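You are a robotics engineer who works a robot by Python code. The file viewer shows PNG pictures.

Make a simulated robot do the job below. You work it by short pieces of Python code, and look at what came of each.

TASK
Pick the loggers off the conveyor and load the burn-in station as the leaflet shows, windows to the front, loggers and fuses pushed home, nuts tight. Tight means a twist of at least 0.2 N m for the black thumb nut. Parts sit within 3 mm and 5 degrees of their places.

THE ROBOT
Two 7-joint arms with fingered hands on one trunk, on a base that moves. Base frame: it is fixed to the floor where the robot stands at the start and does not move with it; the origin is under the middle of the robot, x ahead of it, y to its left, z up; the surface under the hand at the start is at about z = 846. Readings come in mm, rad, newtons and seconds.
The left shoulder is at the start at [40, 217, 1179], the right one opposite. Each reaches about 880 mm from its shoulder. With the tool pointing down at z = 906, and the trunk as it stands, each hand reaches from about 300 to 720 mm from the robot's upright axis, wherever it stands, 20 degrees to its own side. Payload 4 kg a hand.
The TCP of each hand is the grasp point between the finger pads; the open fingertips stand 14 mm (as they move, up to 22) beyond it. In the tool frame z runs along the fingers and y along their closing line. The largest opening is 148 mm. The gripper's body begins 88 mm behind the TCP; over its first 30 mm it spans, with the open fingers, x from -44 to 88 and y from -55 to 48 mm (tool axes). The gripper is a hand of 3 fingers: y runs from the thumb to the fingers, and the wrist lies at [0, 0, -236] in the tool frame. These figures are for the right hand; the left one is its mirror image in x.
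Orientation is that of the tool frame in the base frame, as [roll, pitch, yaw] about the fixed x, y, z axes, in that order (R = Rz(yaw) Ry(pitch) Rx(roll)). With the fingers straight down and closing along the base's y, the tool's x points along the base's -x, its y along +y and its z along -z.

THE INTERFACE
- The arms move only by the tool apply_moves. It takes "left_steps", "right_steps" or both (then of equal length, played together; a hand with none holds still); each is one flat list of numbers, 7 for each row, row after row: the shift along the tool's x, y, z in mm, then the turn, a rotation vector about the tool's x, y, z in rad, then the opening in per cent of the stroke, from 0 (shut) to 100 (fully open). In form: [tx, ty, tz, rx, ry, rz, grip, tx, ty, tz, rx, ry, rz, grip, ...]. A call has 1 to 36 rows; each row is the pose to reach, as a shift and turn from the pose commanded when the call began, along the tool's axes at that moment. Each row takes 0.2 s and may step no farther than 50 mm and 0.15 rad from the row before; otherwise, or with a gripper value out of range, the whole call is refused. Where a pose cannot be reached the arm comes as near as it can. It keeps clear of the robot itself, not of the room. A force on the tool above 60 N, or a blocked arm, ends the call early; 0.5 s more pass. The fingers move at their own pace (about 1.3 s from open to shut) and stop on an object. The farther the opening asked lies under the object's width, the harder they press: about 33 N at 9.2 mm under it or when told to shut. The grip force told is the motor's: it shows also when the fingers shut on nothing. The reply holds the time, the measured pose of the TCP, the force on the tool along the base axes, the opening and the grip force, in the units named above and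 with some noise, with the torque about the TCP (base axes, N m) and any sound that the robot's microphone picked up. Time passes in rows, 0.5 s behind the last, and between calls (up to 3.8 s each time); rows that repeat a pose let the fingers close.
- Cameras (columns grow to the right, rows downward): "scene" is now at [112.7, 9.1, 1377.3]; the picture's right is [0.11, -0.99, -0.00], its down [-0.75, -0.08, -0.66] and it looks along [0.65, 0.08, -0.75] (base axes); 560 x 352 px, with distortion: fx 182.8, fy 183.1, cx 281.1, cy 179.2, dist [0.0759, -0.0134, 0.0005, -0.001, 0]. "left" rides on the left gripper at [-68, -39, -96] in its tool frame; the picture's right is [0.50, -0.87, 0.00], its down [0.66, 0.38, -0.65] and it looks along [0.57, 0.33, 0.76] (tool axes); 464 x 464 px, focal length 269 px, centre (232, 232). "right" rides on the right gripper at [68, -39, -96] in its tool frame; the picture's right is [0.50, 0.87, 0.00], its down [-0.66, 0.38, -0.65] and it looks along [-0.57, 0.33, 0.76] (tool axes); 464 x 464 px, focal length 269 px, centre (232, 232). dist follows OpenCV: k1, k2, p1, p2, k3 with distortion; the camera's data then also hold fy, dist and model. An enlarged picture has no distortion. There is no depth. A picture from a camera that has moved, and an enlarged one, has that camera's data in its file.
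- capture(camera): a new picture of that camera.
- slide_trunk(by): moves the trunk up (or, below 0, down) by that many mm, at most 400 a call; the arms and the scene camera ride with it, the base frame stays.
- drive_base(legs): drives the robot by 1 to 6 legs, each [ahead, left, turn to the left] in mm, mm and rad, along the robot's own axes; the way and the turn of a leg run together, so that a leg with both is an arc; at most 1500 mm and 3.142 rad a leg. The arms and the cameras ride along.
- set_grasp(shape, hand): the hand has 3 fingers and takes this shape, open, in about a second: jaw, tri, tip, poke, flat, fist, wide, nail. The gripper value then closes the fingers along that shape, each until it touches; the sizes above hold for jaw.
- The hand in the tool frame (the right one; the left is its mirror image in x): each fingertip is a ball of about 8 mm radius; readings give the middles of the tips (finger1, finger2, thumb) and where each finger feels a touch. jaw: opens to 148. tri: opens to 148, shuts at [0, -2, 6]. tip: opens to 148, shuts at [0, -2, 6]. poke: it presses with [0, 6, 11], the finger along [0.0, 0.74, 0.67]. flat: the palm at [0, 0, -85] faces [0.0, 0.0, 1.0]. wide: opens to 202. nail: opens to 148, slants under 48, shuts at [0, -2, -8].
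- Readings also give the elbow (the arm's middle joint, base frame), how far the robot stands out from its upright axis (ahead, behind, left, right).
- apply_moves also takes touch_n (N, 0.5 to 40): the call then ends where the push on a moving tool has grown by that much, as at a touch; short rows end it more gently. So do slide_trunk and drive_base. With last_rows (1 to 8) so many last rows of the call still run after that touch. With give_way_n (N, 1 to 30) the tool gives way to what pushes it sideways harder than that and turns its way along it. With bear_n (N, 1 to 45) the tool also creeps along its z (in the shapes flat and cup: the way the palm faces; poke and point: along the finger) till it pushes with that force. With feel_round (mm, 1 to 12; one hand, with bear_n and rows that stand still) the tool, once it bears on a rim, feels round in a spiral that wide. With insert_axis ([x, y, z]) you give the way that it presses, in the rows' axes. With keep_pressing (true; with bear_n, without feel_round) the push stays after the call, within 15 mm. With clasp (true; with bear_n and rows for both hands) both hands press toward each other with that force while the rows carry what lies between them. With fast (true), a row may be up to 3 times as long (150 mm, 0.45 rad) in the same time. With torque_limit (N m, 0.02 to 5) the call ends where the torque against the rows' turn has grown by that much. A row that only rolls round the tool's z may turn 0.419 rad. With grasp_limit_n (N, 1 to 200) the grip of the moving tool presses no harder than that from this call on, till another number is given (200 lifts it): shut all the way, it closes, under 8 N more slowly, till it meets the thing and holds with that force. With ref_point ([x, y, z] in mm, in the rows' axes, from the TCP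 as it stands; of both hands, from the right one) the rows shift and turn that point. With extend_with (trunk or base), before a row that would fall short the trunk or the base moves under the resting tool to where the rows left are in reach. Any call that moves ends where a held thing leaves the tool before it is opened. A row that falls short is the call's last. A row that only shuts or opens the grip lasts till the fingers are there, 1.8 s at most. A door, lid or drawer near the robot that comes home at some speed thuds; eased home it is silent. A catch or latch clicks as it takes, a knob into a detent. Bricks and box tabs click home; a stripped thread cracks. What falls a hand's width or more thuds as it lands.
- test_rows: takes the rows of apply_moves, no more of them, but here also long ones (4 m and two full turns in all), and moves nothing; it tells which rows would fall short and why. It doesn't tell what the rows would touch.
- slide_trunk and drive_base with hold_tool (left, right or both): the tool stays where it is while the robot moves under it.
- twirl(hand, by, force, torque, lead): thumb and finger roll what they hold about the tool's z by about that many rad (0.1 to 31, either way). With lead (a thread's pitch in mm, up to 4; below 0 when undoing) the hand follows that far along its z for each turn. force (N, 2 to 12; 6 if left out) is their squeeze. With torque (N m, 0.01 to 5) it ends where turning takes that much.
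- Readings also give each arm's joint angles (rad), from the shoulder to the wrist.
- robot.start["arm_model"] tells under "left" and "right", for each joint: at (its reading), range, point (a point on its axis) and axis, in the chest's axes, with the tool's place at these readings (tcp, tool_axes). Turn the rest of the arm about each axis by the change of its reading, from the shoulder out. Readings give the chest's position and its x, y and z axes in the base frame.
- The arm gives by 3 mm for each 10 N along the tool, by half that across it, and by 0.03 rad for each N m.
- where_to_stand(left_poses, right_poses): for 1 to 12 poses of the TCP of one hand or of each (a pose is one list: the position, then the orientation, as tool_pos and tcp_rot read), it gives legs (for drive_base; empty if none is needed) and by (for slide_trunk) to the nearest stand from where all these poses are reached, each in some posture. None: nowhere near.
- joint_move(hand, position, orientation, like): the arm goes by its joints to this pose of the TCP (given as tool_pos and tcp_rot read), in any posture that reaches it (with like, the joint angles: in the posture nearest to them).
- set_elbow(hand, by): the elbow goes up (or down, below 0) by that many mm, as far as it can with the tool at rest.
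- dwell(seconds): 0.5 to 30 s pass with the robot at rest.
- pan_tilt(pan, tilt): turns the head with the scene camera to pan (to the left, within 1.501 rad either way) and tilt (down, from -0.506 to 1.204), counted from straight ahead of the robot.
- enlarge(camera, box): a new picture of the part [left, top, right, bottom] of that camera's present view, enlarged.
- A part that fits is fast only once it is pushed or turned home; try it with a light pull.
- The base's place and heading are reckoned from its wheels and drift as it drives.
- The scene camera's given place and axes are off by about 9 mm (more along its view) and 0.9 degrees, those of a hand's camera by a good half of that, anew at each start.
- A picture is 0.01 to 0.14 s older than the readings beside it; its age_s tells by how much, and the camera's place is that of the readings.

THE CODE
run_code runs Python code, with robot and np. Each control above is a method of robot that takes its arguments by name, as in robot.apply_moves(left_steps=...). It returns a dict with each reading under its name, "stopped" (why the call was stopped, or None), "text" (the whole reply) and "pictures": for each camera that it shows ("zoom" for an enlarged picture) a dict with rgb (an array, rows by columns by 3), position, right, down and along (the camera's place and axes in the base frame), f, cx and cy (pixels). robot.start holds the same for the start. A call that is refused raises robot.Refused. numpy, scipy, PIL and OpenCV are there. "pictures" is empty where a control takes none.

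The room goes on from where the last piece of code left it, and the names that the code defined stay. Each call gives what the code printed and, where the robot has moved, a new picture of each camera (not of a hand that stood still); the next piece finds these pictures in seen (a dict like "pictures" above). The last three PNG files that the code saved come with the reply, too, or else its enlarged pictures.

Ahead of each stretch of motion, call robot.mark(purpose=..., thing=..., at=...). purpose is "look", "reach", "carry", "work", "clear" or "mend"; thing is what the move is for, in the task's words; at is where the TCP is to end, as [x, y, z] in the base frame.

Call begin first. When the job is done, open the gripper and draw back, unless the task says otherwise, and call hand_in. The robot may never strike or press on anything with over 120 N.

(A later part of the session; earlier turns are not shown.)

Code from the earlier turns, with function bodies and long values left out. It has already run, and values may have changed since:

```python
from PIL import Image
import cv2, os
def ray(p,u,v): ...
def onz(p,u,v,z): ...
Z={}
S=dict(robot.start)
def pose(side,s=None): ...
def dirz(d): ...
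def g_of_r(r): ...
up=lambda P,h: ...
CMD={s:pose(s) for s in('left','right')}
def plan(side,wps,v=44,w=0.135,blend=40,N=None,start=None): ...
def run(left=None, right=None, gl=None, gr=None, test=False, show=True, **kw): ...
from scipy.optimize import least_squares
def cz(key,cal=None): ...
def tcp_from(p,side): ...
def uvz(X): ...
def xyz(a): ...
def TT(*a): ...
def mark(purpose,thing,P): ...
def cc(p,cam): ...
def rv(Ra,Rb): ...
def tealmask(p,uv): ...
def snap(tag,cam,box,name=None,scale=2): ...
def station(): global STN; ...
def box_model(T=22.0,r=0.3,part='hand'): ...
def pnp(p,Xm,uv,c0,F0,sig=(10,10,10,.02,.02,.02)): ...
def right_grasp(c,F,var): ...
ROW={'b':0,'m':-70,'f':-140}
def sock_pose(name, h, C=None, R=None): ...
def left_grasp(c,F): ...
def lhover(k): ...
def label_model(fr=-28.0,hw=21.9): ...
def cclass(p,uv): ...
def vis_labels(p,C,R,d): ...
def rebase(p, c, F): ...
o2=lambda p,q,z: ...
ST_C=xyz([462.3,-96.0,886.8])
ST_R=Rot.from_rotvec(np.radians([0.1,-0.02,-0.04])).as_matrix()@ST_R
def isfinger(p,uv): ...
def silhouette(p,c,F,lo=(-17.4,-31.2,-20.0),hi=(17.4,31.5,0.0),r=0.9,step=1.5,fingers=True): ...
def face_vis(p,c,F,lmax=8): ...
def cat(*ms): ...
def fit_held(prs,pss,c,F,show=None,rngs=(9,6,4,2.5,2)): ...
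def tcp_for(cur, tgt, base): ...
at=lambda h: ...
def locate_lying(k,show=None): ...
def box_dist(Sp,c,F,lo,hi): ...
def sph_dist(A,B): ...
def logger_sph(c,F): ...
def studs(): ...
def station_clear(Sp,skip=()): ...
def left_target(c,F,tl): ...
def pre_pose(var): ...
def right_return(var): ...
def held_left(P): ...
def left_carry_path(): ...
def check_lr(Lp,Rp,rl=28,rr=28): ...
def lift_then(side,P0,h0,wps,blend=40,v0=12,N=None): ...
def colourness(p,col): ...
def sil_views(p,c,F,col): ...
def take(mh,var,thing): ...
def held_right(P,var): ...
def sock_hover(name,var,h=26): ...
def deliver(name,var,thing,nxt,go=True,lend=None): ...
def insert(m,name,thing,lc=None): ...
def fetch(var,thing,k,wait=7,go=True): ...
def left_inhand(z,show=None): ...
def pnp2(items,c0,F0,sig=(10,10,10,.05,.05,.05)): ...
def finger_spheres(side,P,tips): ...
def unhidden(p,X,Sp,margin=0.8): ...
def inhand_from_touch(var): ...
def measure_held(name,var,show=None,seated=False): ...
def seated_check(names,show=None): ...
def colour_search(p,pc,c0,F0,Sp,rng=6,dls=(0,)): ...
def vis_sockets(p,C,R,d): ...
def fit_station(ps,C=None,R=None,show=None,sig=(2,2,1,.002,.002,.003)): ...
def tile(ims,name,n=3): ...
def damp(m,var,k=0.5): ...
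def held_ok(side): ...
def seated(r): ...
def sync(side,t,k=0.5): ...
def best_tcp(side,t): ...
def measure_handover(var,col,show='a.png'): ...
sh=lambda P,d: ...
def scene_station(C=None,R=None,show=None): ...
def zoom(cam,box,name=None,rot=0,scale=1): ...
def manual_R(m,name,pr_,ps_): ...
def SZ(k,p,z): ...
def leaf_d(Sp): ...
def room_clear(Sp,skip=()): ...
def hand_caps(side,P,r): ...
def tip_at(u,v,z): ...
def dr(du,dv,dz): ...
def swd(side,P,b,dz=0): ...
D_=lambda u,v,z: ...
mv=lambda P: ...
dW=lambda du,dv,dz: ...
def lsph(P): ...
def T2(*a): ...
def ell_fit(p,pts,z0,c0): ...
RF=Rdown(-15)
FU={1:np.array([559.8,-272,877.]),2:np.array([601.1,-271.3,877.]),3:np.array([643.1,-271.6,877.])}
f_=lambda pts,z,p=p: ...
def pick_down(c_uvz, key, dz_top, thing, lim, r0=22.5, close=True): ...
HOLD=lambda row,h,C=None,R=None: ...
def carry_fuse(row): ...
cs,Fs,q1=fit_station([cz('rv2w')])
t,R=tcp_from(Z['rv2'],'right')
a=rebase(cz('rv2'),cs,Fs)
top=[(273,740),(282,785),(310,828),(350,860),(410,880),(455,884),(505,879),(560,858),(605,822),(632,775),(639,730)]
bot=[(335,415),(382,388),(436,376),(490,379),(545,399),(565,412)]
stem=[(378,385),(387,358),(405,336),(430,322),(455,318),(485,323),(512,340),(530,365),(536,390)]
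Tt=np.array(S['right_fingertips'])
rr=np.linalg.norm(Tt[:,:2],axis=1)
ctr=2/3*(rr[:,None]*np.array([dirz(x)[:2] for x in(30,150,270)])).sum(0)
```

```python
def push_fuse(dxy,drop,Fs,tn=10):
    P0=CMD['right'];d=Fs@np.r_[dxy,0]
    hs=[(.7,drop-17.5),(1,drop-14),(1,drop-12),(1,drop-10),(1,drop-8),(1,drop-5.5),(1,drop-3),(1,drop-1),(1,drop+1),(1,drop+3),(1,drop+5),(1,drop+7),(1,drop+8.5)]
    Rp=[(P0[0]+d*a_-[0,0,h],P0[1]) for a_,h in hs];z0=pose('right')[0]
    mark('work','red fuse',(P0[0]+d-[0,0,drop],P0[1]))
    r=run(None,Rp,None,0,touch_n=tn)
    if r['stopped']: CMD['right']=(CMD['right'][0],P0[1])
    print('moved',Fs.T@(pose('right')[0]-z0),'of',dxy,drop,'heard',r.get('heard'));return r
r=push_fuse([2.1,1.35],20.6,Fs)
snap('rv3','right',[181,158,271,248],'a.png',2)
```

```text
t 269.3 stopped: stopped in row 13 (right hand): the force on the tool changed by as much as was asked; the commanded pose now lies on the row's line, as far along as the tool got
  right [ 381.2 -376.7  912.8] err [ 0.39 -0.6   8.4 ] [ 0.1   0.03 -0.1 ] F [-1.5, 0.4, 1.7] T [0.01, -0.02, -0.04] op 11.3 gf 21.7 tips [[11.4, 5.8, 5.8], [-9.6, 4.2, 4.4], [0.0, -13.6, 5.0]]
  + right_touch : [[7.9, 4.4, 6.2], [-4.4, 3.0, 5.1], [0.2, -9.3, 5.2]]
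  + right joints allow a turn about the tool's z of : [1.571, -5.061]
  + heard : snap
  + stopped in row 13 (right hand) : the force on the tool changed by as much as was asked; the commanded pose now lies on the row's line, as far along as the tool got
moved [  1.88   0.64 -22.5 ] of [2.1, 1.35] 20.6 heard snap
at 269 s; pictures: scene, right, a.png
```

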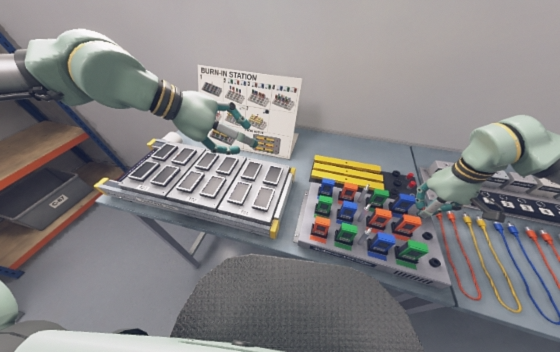

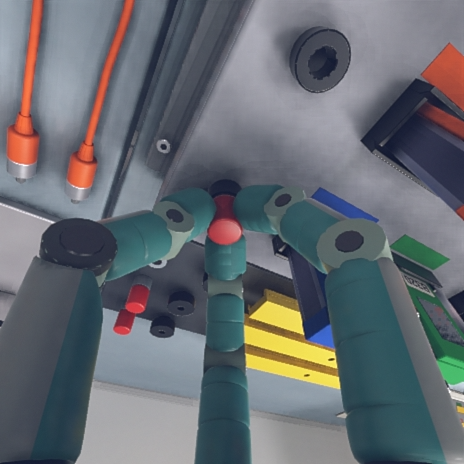

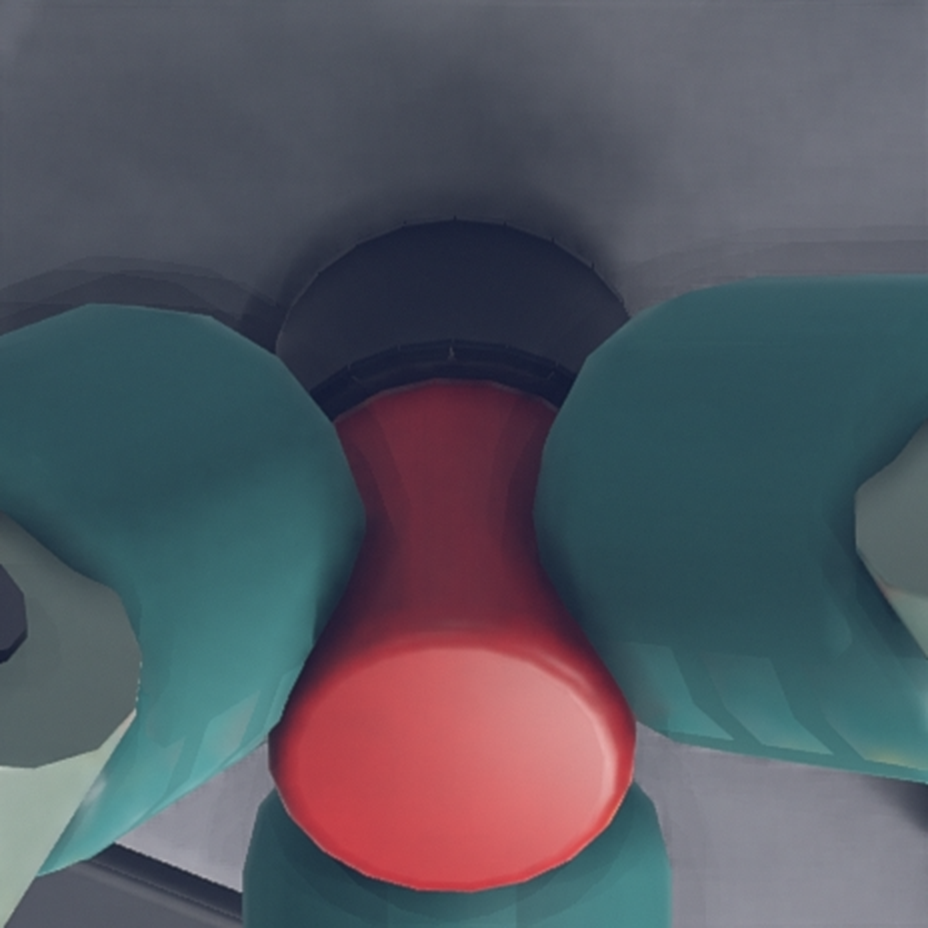

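```python
snap('rv3w','right',[150,0,464,330]);cs3,Fs3,q1=fit_station([cz('rv3w')]);a=rebase(cz('rv3'),cs3,Fs3);print(uvz(cs3),q1)
print('base',ell_fit(a,[(280,338),(298,300),(322,272),(360,243),(405,225),(455,219),(505,223),(553,240),(593,266),(628,312)],0,None))
top=[(269,745),(278,790),(305,833),(348,866),(408,887),(452,891),(502,886),(557,864),(602,828),(628,782),(635,735)]
for z in(27,28,29,30): print('top',z,ell_fit(a,top,z,None))
for z in(10,11,12,13): print('bot',z,ell_fit(a,[(335,420),(380,391),(434,379),(488,381),(540,400),(556,410)],z,None))
t,R=tcp_from(Z['rv3'],'right');print('tcp in station frame',Fs3.T@(t-cs3))
def leave_fuse(to):
    P0=CMD['right'];zt=P0[0][2]+28;hv=to;d=(hv[0]-P0[0])[:2];L=np.linalg.norm(d)
    Rp=[P0,P0,up(P0,7)]+plan('right',[up(P0,28),(np.r_[hv[0][:2]-d/L*15,zt],hv[1]),hv],start=up(P0,7),blend=[10,22],v=40)
    print(len(Rp),[room_clear(hand_caps('right',P,22)) for P in Rp][2:])
    return Rp
hv=(xyz(FU[2]+[3,-1.5,23]),RF);Rp=leave_fuse(hv)
mark('reach','red fuse',hv);r=run(None,Rp,None,g_of_r(22))
snap('ru3','right',[180,130,270,220],'a.png',2)
```

```text
[463.2  -95.25 886.99] (0.08, 46, 47)
base (array([   0.23, -169.66,    9.42]), np.float64(0.06))
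top 27 (array([   2.08, -168.65,    8.04]), np.float64(0.16))
top 28 (array([   1.31, -169.04,    7.95]), np.float64(0.15))
top 29 (array([   0.55, -169.43,    7.86]), np.float64(0.15))
top 30 (array([  -0.21, -169.82,    7.78]), np.float64(0.15))
bot 10 (array([   1.17, -169.38,    7.66]), np.float64(0.03))
bot 11 (array([   0.53, -169.7 ,    7.59]), np.float64(0.03))
bot 12 (array([  -0.1 , -170.03,    7.52]), np.float64(0.03))
bot 13 (array([  -0.74, -170.35,    7.45]), np.float64(0.03))
tcp in station frame [   1.07 -169.16   25.94]
10 [('loggers', 17), ('loggers', 21), ('loggers', 19), ('loggers', 26), ('loggers', 47), ('gate', 59), ('gate', 45), ('gate', 40)]
t 272.7 stopped: None
  right [ 513.  -418.9  900.4] err [0.09 0.96 0.4 ] [ 0.1   0.03 -0.1 ] F [-0.5, 0.7, -0.1] T [0.02, -0.02, -0.01] op 27.4 gf 0.1 tips [[18.4, 11.4, 5.9], [-18.4, 10.9, 5.8], [0.5, -21.5, 5.7]]
  + right joints allow a turn about the tool's z of : [1.745, -4.538]
at 273 s; pictures: scene, right, a.png
```

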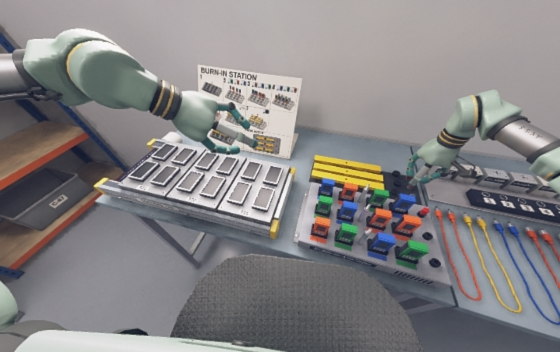

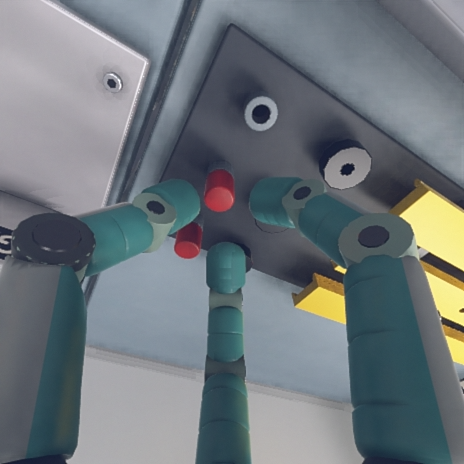

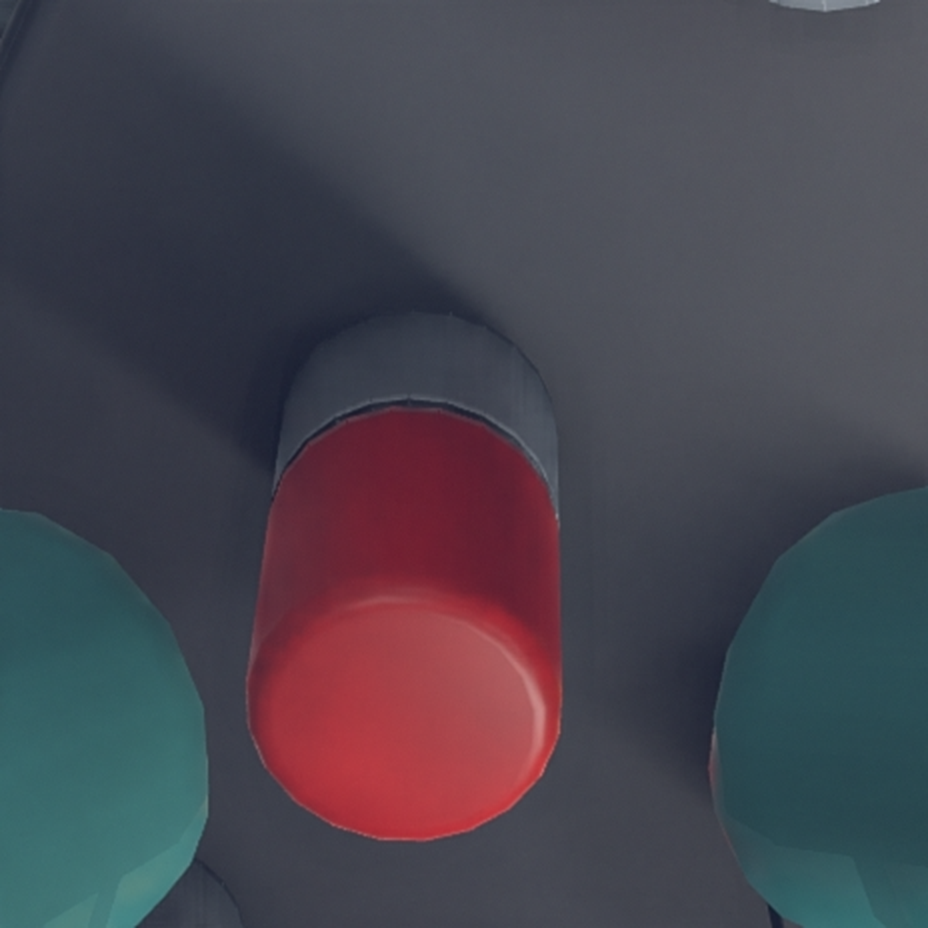

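```python
def red_top(p):
    im=cv2.GaussianBlur(p['rgb'].astype(np.float32),(0,0),.7);m=(im[...,0]-np.maximum(im[...,1],im[...,2]))
    mk=(m>0.45*np.percentile(m[m>25],70)).astype(np.uint8);n,lab,st,cen=cv2.connectedComponentsWithStats(mk);k=1+np.argmax(st[1:,4])
    big=cv2.resize(np.where(cv2.dilate((lab==k).astype(np.uint8),np.ones((5,5)))>0,m,0),None,fx=4,fy=4,interpolation=cv2.INTER_LINEAR)
    cnt=max(cv2.findContours((big>30).astype(np.uint8),cv2.RETR_EXTERNAL,cv2.CHAIN_APPROX_NONE)[0],key=len)[:,0,:]
    cnt=(cnt+.5)/4;w=np.ptp(cnt[:,0]);y1=cnt[:,1].max();return cnt[cnt[:,1]>y1-0.37*w][::6]
def circ3(p,pts,r,c0):
    D=[ray(p,*q) for q in pts]
    def res(x): return np.array([np.linalg.norm((o+d*(x[2]-o[2])/d[2])[:2]-x[:2])-r for o,d in D])
    s=least_squares(res,c0,loss='soft_l1',f_scale=.1);return s.x,np.abs(s.fun).max().round(2)
for k,c0 in(('ru1',xyz(FU[1])),('ru3',xyz(FU[2]))):
    c,e=circ3(cz(k),red_top(cz(k)),7.83,c0);print(k,uvz(c),e,uvz(tcp_from(Z[k],'right')[0]))
c,e=circ3(a,red_top(a),7.83,[0,-170,29]);print('seated',c,e)
```

```text
ru1 [ 562.07 -273.51  876.15] 0.11 [ 557.52 -271.84  901.88]
ru3 [ 604.03 -273.37  876.87] 0.09 [ 602.25 -270.59  900.44]
seated [   1.3  -168.99   28.18] 0.26
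at 273 s; pictures: none, as the robot has not moved
```

```python
RTOP=7.72
print('seated',circ3(a,red_top(a),RTOP,[0,-170,29]))
c,e=circ3(cz('ru3'),red_top(cz('ru3')),RTOP,xyz(FU[2]));print(uvz(c),e)
r=pick_down(uvz(c)+[-.5,.4,0],'ru3',3.0,'red fuse',22,22)
if held_ok('right'):
    r=carry_fuse('m')
    snap('rv4','right',[181,158,271,248],'a.png',2);snap('rv4w','right',[150,0,464,330])
```

```text
seated (array([   0.32, -169.49,   29.47]), np.float64(0.26))
[ 603.03 -273.84  878.52] 0.09
shift [ -0.47  -2.83 -24.92]
t 275.1 stopped: None
  right [ 511.7 -422.   874.9] err [-0.74  0.69 -0.18] [ 0.1   0.03 -0.1 ] F [-1.3, -0.5, 0.4] T [0.02, 0.03, 0.03] op 12.4 gf 22.0 tips [[10.5, 6.1, 4.2], [-12.0, 7.0, 4.9], [0.5, -11.8, 5.2]]
  + right_touch : [[6.4, 5.0, 4.6], [-8.0, 5.3, 4.8], [-1.2, -7.4, 5.2]]
  + right joints allow a turn about the tool's z of : [1.745, -4.538]
13 [('table', 25), ('table', 49), ('table', 67), ('loggers', 45), ('loggers', 30), ('loggers', 26), ('loggers', 25), ('loggers', 23), ('deck', 21), ('deck', 18)]
every row is in reach
t 278.3 stopped: None
  right [ 311.7 -358.5  932.1] err [ 0.97  0.56 -1.41] [-0.14  0.04 -0.16] F [1.1, -0.2, -0.3] T [0.02, -0.02, 0.0] op 12.7 gf 22.1 tips [[10.5, 6.1, 4.2], [-12.0, 7.0, 4.9], [0.5, -11.8, 5.2]]
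  + right_touch : [[5.7, 4.4, 5.2], [-8.9, 5.1, 5.0], [-1.3, -7.2, 4.6]]
  + right joints allow a turn about the tool's z of : [1.396, -5.061]
at 278 s; pictures: scene, right, a.png
```

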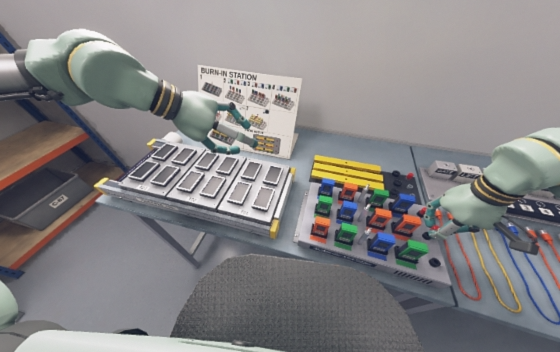

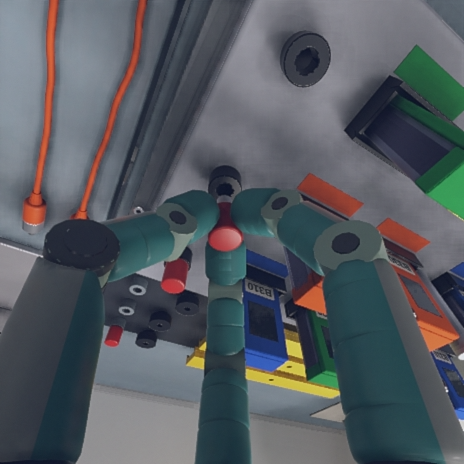

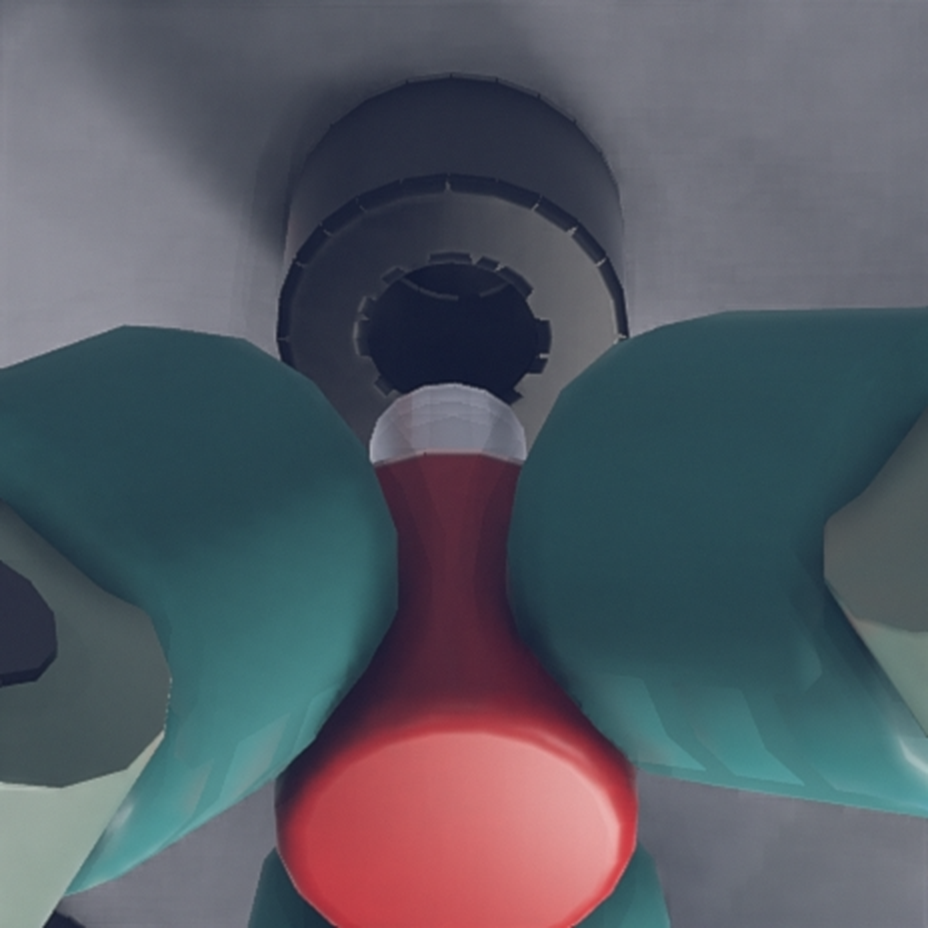

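```python
snap('rv4b','right',[181,165,271,255])
def fuse_offset(kw,kb,k,stem,htop,row):
    cs,Fs,q1=fit_station([cz(kw)]);a=rebase(cz(k),cs,Fs);b=rebase(cz(kb),cs,Fs);print(uvz(cs),q1)
    h=ell_fit(a,htop,11.5,None);print('holder',h)
    t,R=tcp_from(Z[k],'right');ts=Fs.T@(t-cs);c,e=circ3(b,red_top(b),RTOP,ts+[0,0,3]);print('top',c,e,'rel tcp',c-ts)
    for dz in(28.5,29.5,30.5): s=ell_fit(a,stem,c[2]-dz,None);print('stem',dz,s)
    Tt=np.array(S['right_fingertips']);rr=np.linalg.norm(Tt[:,:2],axis=1);ctr=2/3*(rr[:,None]*np.array([dirz(x)[:2] for x in(30,150,270)])).sum(0);print('by fingers',Fs.T@(t+R@np.r_[ctr,5.8]-cs))
    return cs,Fs,h[0][:2],c,ell_fit(a,stem,c[2]-29.5,None)[0][:2]
cs,Fs,hc,ct,st=fuse_offset('rv4w','rv4b','rv4',[(369,450),(377,422),(395,400),(420,387),(448,382),(478,388),(503,403),(520,428),(526,452)],[(283,365),(277,338),(281,298),(294,259),(320,224),(357,196),(402,179),(448,173),(497,179),(540,196),(577,225),(606,258),(622,296),(629,335)],'m')
```

```text
[463.76 -94.82 887.53] (0.1, 84, 84)
holder (array([ -70.11, -169.85,    9.41]), np.float64(0.14))
top [-134.32 -201.24  139.95] 0.0 rel tcp [-62.95 -31.55  94.24]
stem 28.5 (array([-123.75, -196.56,    0.96]), np.float64(0.02))
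stem 29.5 (array([-123.15, -196.26,    0.99]), np.float64(0.02))
stem 30.5 (array([-122.54, -195.96,    1.03]), np.float64(0.02))
by fingers [ -70.37 -168.92   39.91]
at 278 s; pictures: 573_zoom.png
```

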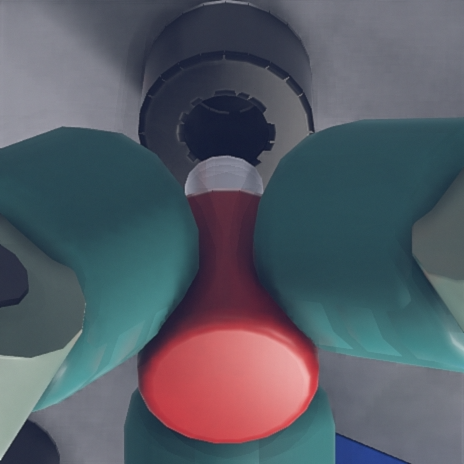

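```python
def circ3(p,pts,r,c0):
    P=np.array([onz(p,x,y,c0[2]) for x,y in pts])[:,:2]
    s=least_squares(lambda x:np.linalg.norm(P-x[:2],axis=1)-x[2],np.r_[np.array(c0[:2]),r],loss='soft_l1',f_scale=.1)
    o=np.array(p['position']);return o+(np.r_[s.x[:2],c0[2]]-o)*r/s.x[2],np.abs(s.fun).max().round(2)
cs,Fs,hc,ct,st=fuse_offset('rv4w','rv4b','rv4',[(369,450),(377,422),(395,400),(420,387),(448,382),(478,388),(503,403),(520,428),(526,452)],[(283,365),(277,338),(281,298),(294,259),(320,224),(357,196),(402,179),(448,173),(497,179),(540,196),(577,225),(606,258),(622,296),(629,335)],'m')
a=rebase(cz('rv4'),cs,Fs);print('base',ell_fit(a,[(297,160),(330,122),(367,96),(409,79),(452,73),(497,79),(540,95),(575,118),(603,152)],0,None))
print('manual top',circ3(rebase(cz('rv4b'),cs,Fs),np.array([(138.5,372),(143,398),(158,420),(185,437),(228,444),(270,437),(298,420),(314,396),(319,372)]),7.83,ct))
```

```text
[463.76 -94.82 887.53] (0.1, 84, 84)
holder (array([ -70.11, -169.85,    9.41]), np.float64(0.14))
top [ -69.79 -168.59   50.75] 0.36 rel tcp [1.59 1.1  5.03]
stem 28.5 (array([ -69.83, -169.67,    3.96]), np.float64(0.07))
stem 29.5 (array([ -69.23, -169.37,    3.99]), np.float64(0.07))
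stem 30.5 (array([ -68.62, -169.07,    4.03]), np.float64(0.07))
by fingers [ -70.37 -168.92   39.91]
base (array([ -69.59, -169.62,    9.84]), np.float64(0.09))
manual top (array([ -69.27, -168.29,   50.14]), np.float64(0.14))
at 278 s; pictures: none, as the robot has not moved
```

```python
r=push_fuse([-.2,-.3],21.1,Fs)
if seated(r):
    snap('rv5','right',[181,165,271,255],'b.png',1)
    hv=(xyz(FU[3]+[1.5,-2.5,23]),RF);Rp=leave_fuse(hv)
    rt=run(None,Rp,None,g_of_r(22),test=True)
    if 'every row' in rt['text']:
        mark('reach','red fuse',hv);r=run(None,Rp,None,g_of_r(22))
        snap('ru4','right',[180,130,270,220],'a.png',2)
        c,e=circ3(cz('ru4'),red_top(cz('ru4')),RTOP,xyz(FU[3]));print(uvz(c),e,uvz(tcp_from(Z['ru4'],'right')[0]))
```

```text
t 281.3 stopped: stopped in row 13 (right hand): the force on the tool changed by as much as was asked; the commanded pose now lies on the row's line, as far along as the tool got
  right [ 310.8 -358.5  911.8] err [0.33 0.8  7.9 ] [-0.    0.12 -0.16] F [-1.5, 1.0, 1.6] T [0.04, -0.01, 0.04] op 12.9 gf 22.0 tips [[10.5, 6.1, 4.2], [-12.0, 7.0, 4.9], [0.5, -11.8, 5.2]]
  + right_touch : [[6.7, 4.3, 4.8], [-8.3, 4.6, 4.4], [-0.6, -7.5, 4.8]]
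  + right joints allow a turn about the tool's z of : [1.396, -5.236]
  + heard : snap
  + stopped in row 13 (right hand) : the force on the tool changed by as much as was asked; the commanded pose now lies on the row's line, as far along as the tool got
moved [ -0.87  -0.27 -20.3 ] of [-0.2, -0.3] 21.1 heard snap
13 [('loggers', 15), ('loggers', 23), ('loggers', 19), ('loggers', 21), ('loggers', 21), ('loggers', 27), ('loggers', 48), ('gate', 61), ('gate', 46), ('gate', 35), ('gate', 31)]
every row is in reach
t 285.3 stopped: None
  right [ 550.5 -431.   901.4] err [-1.19  0.6   1.4 ] [-0.11  0.15 -0.05] F [-0.4, -0.5, -0.5] T [-0.01, 0.01, 0.0] op 26.5 gf 0.0 tips [[18.4, 10.1, 5.1], [-18.9, 11.6, 6.3], [-0.1, -22.5, 5.6]]
  + right joints allow a turn about the tool's z of : [1.92, -4.363]
[ 644.41 -275.11  878.14] 0.08 [ 642.19 -274.61  901.09]
at 285 s; pictures: scene, right, b.png, a.png
```

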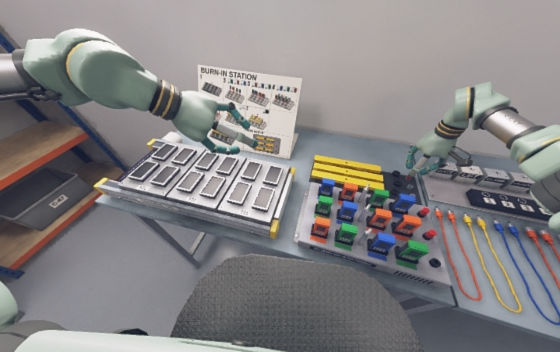

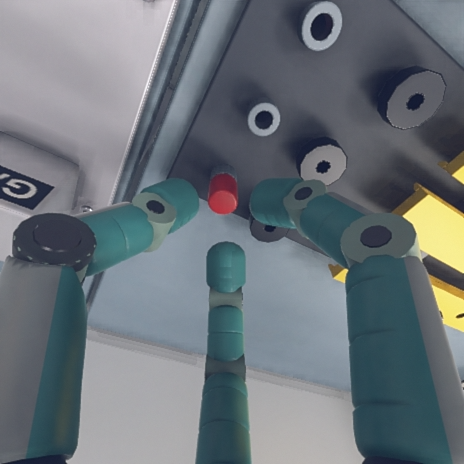

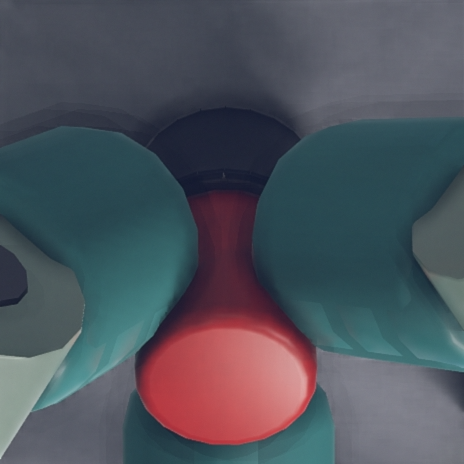

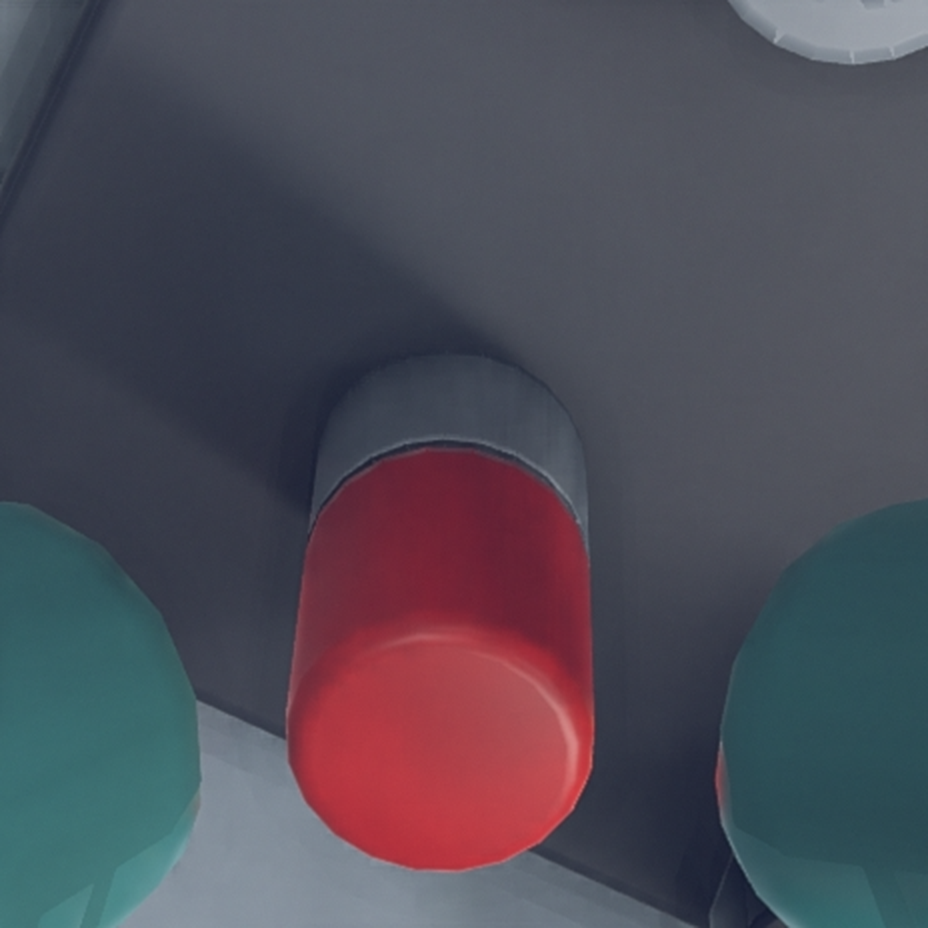

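```python
snap('rn1','right',[365,55,455,145],'b.png',2);snap('rn2','right',[240,120,370,250],'c.png',2)
def carry_fuse(row):
    P0=CMD['right'];hv=(HOLD(row,12+7+28),RF);zt=hv[0][2]+20
    first=[P0,up(P0,4),up(P0,13)];d=(P0[0]-hv[0])[:2];d/=np.linalg.norm(d)
    Rp=first+plan('right',[(np.r_[P0[0][:2]-d*15,zt-25],RF),(np.r_[P0[0][:2]-d*90,zt],RF),(np.r_[hv[0][:2]+d*22,zt],RF),hv],start=first[-1],blend=[25,30,12],v=38)
    print(len(Rp),[uvz(P[0]).round().tolist() for P in Rp])
    rt=run(None,Rp,None,0,test=True)
    if 'every row' in rt['text']:
        mark('carry','red fuse',hv);return run(None,Rp,None,0)
r=pick_down(uvz(c)+[-.3,.3,0],'ru4',3.0,'red fuse',22,22)
if held_ok('right'):
    r=carry_fuse('f')
    snap('rv6','right',[181,158,271,248],'a.png',2);snap('rv6w','right',[150,0,464,330]);snap('rv6b','right',[181,165,271,255])
```

```text
shift [  1.81  -0.69 -25.94]
t 287.7 stopped: None
  right [ 553.3 -432.1  874.3] err [-0.2   0.18  0.24] [-0.11  0.15 -0.16] F [-0.3, -0.5, -0.3] T [-0.01, -0.02, 0.01] op 9.9 gf 22.0 tips [[12.4, 7.3, 5.6], [-11.3, 5.8, 5.7], [-0.5, -11.2, 5.1]]
  + right_touch : [[7.9, 5.0, 4.2], [-7.1, 4.1, 5.8], [0.6, -7.3, 6.0]]
  + right joints allow a turn about the tool's z of : [1.92, -4.363]
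15 [[647.0, -274.0, 874.0], [647.0, -274.0, 878.0], [647.0, -274.0, 887.0], [642.0, -274.0, 899.0], [630.0, -274.0, 923.0], [599.0, -273.0, 939.0], [564.0, -272.0, 950.0], [528.0, -272.0, 954.0], [493.0, -271.0, 954.0], [457.0, -270.0, 954.0], [421.0, -269.0, 954.0], [385.0, -268.0, 954.0], [349.0, -267.0, 952.0], [330.0, -267.0, 940.0], [323.0, -267.0, 934.0]]
every row is in reach
t 291.2 stopped: None
  right [ 241.8 -343.1  934.2] err [-1.24 -1.85  0.69] [-0.14  0.04 -0.16] F [-0.3, -1.4, 0.4] T [-0.02, -0.01, 0.02] op 9.8 gf 21.9 tips [[12.4, 7.3, 5.6], [-11.3, 5.8, 5.7], [-0.5, -11.2, 5.1]]
  + right_touch : [[7.9, 5.3, 5.3], [-7.0, 3.8, 5.5], [1.0, -6.4, 6.7]]
  + right joints allow a turn about the tool's z of : [0.873, -5.236]
at 291 s; pictures: scene, right, b.png, c.png, a.png
```

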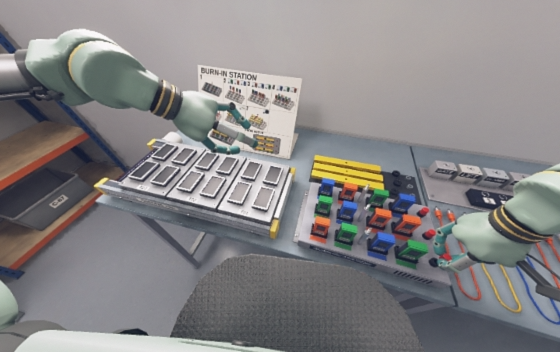

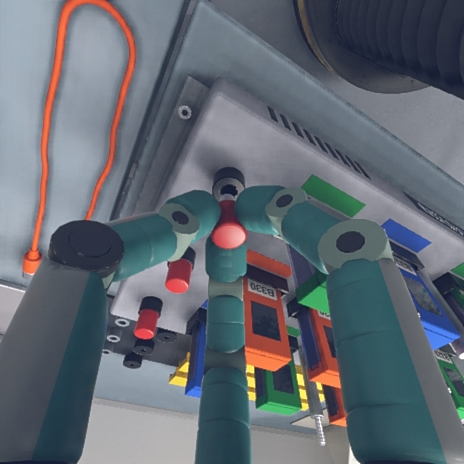

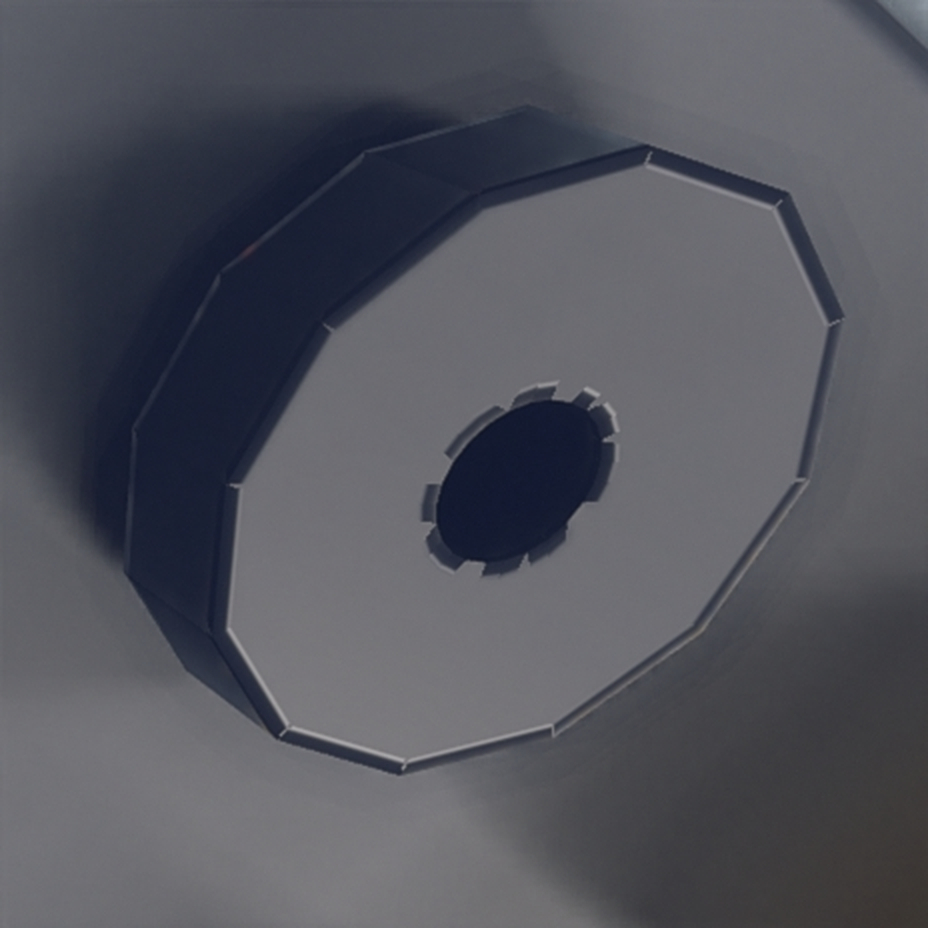

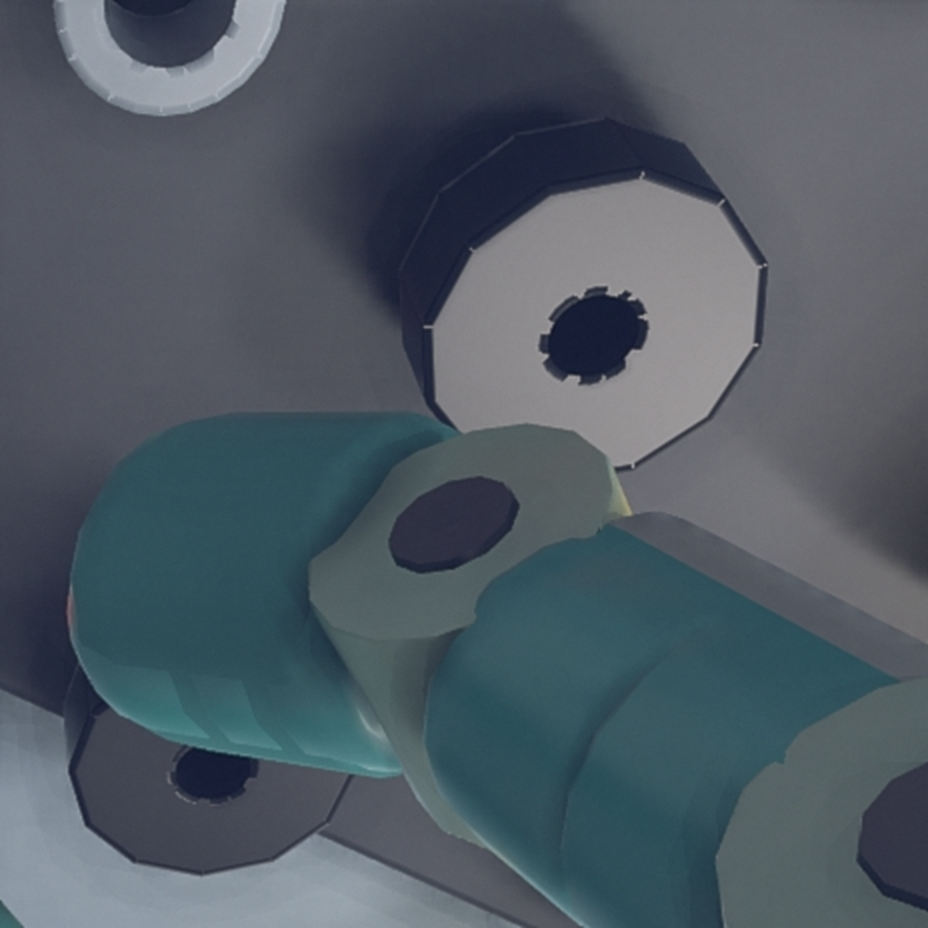

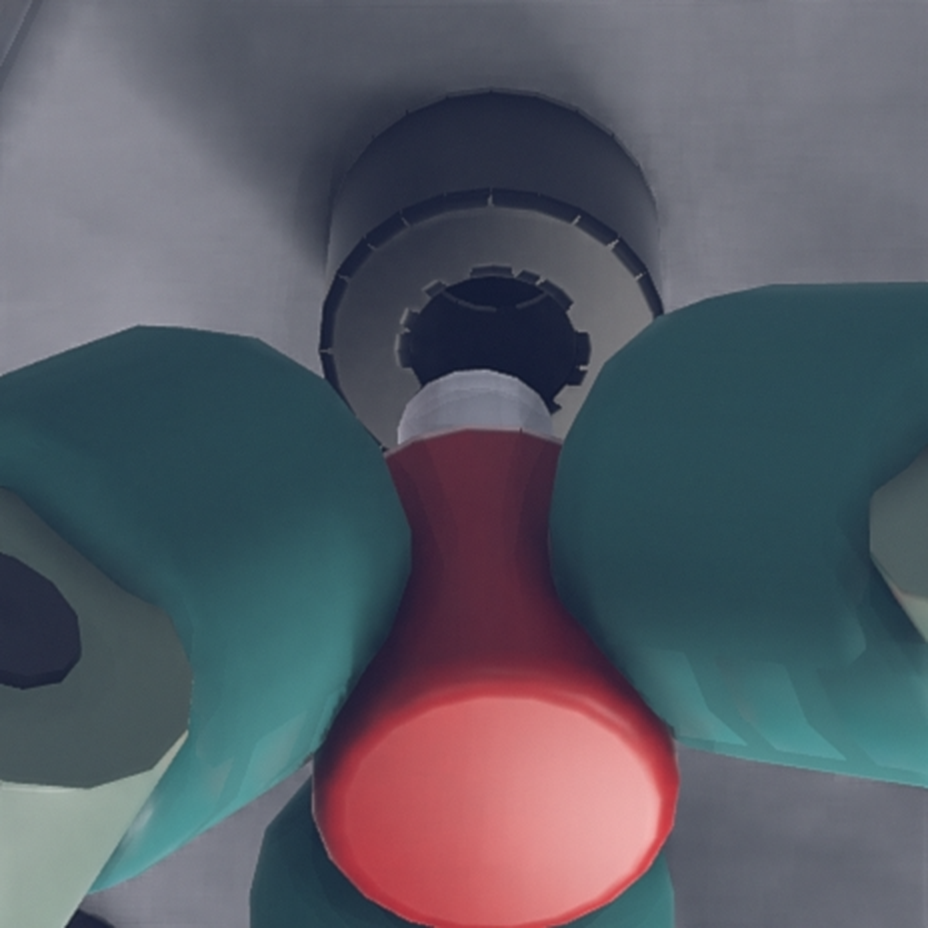

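```python
cs,Fs,hc,ct,st=fuse_offset('rv6w','rv6b','rv6',[(398,435),(404,410),(422,389),(448,374),(478,369),(508,376),(533,392),(548,413),(553,436)],[(323,380),(319,350),(323,311),(337,273),(364,238),(401,212),(445,194),(491,188),(538,194),(581,212),(618,238),(646,272),(663,310)],'f')
a=rebase(cz('rv6'),cs,Fs);print('base',ell_fit(a,[(343,172),(373,137),(408,111),(449,94),(492,89),(537,94),(580,110),(614,134),(642,168)],0,None))
print('manual top',circ3(a,(np.array([(312,785),(322,835),(350,878),(395,912),(450,927),(545,926),(600,905),(645,868),(672,820),(679,775)])+.5)/2,7.83,ct))
print('bot',ell_fit(a,[(388,454),(420,438),(468,429),(521,431),(560,441)],ct[2]-17.5,None))
```

```text
[463.68 -95.08 888.26] (0.11, 64, 65)
holder (array([-139.95, -169.88,    9.46]), np.float64(0.12))
top [-141.18 -170.09   50.83] 0.33 rel tcp [0.34 2.31 3.99]
stem 28.5 (array([-140.77, -171.18,    3.95]), np.float64(0.06))
stem 29.5 (array([-140.18, -170.87,    3.98]), np.float64(0.06))
stem 30.5 (array([-139.58, -170.56,    4.02]), np.float64(0.06))
by fingers [-142.49 -170.86   41.04]
base (array([-139.74, -169.71,    9.63]), np.float64(0.08))
manual top (array([-141.98, -170.51,   51.4 ]), np.float64(0.22))
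bot (array([-140.8 , -170.34,    8.18]), np.float64(0.04))
at 291 s; pictures: none, as the robot has not moved
```

```python
r=push_fuse([.9,1.2],21.7,Fs);print(seated(r))
snap('rv7','right',[181,165,271,255],'a.png',1)
snap('sb1','scene',[308,148,398,200],'b.png',2);snap('lb1','left',[205,0,305,155],'c.png',2)
```

```text
t 293.1 stopped: stopped in row 7 (right hand): the force on the tool changed by as much as was asked; the commanded pose now lies on the row's line, as far along as the tool got
  right [ 244.  -340.4  923. ] err [-0.21 -0.09 19.69] [-0.08 -0.16  0.07] F [1.1, -2.0, -0.5] T [-0.03, 0.01, 0.01] op 10.0 gf 22.3 tips [[12.4, 7.3, 5.6], [-11.4, 5.9, 4.4], [-0.5, -11.2, 5.1]]
  + right_touch : [[7.6, 5.3, 4.6], [-6.5, 3.8, 5.8], [0.5, -6.7, 5.7]]
  + right joints allow a turn about the tool's z of : [0.873, -5.236]
  + stopped in row 7 (right hand) : the force on the tool changed by as much as was asked; the commanded pose now lies on the row's line, as far along as the tool got
moved [  1.43   3.17 -11.2 ] of [0.9, 1.2] 21.7 heard None
False
at 293 s; pictures: scene, right, a.png, b.png, c.png
```

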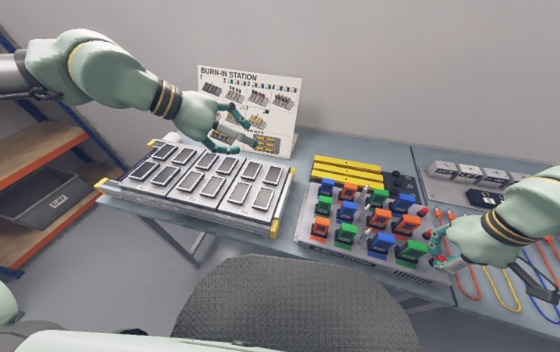

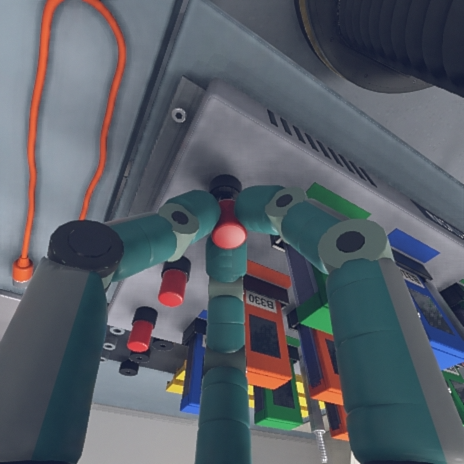

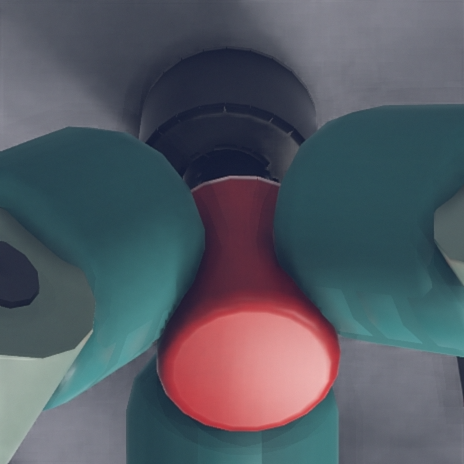

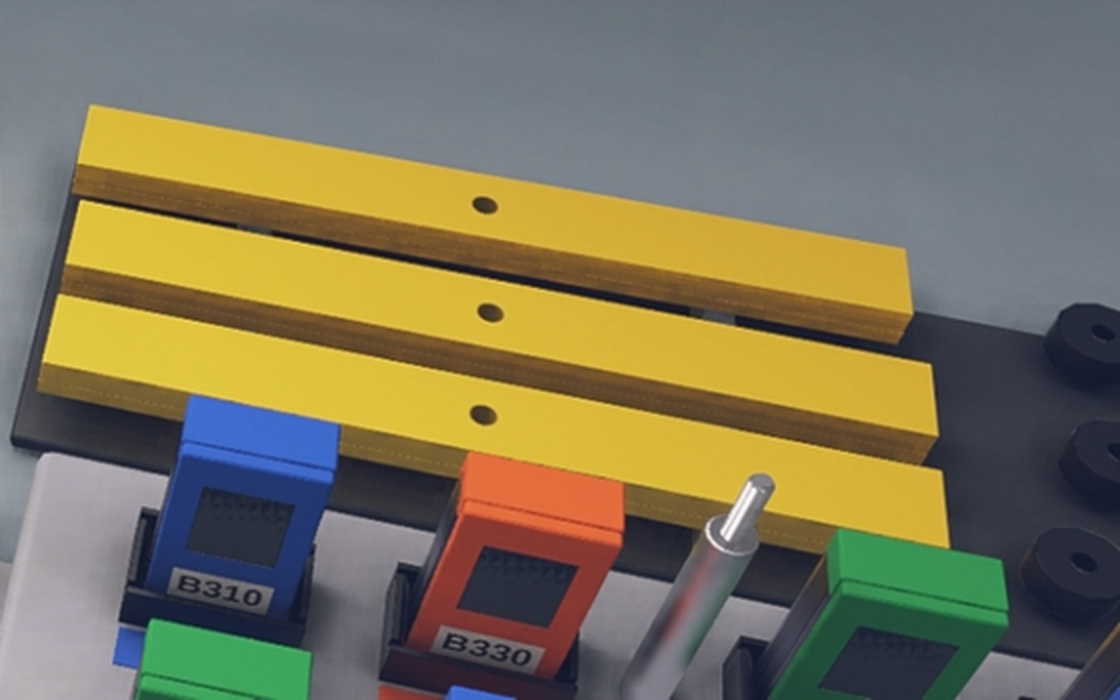

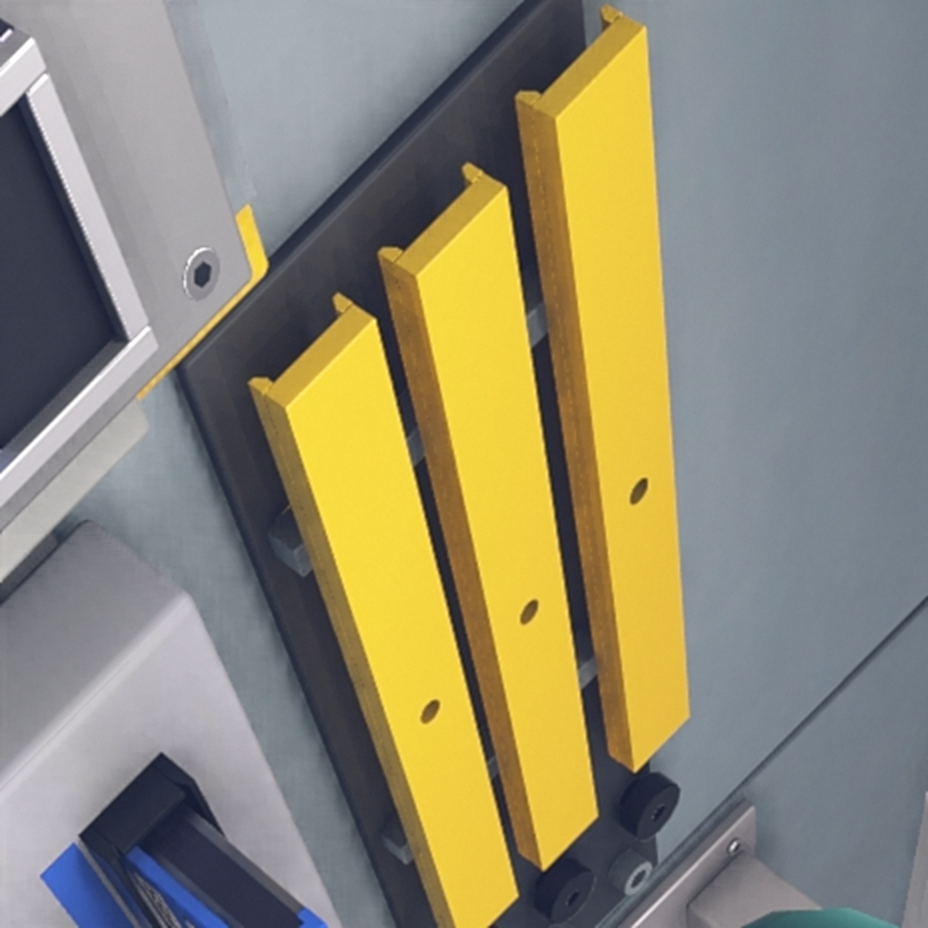

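```python
z=snap('rv8','right',[203,170,251,218]);im=cv2.resize(z['rgb'],None,fx=2,fy=2,interpolation=cv2.INTER_CUBIC).astype(float)
Image.fromarray(np.clip((im-15)*3.2,0,255).astype(np.uint8)).save('a.png')
snap('rv8w','right',[150,0,464,330]);snap('sv8','scene',[415,240,455,275],'b.png',2)
cs,Fs,q1=fit_station([cz('rv8w')]);b=rebase(cz('rv7'),cs,Fs);t,R=tcp_from(Z['rv7'],'right');ts=Fs.T@(t-cs)
print(uvz(cs),q1,ts,circ3(b,red_top(b),RTOP,ts+[0,0,3]))
```

```text
[463.06 -94.1  887.54] (0.09, 57, 57) [-141.07 -169.79   34.91] (array([-140.48, -167.34,   38.59]), np.float64(0.36))
at 293 s; pictures: a.png, b.png
```

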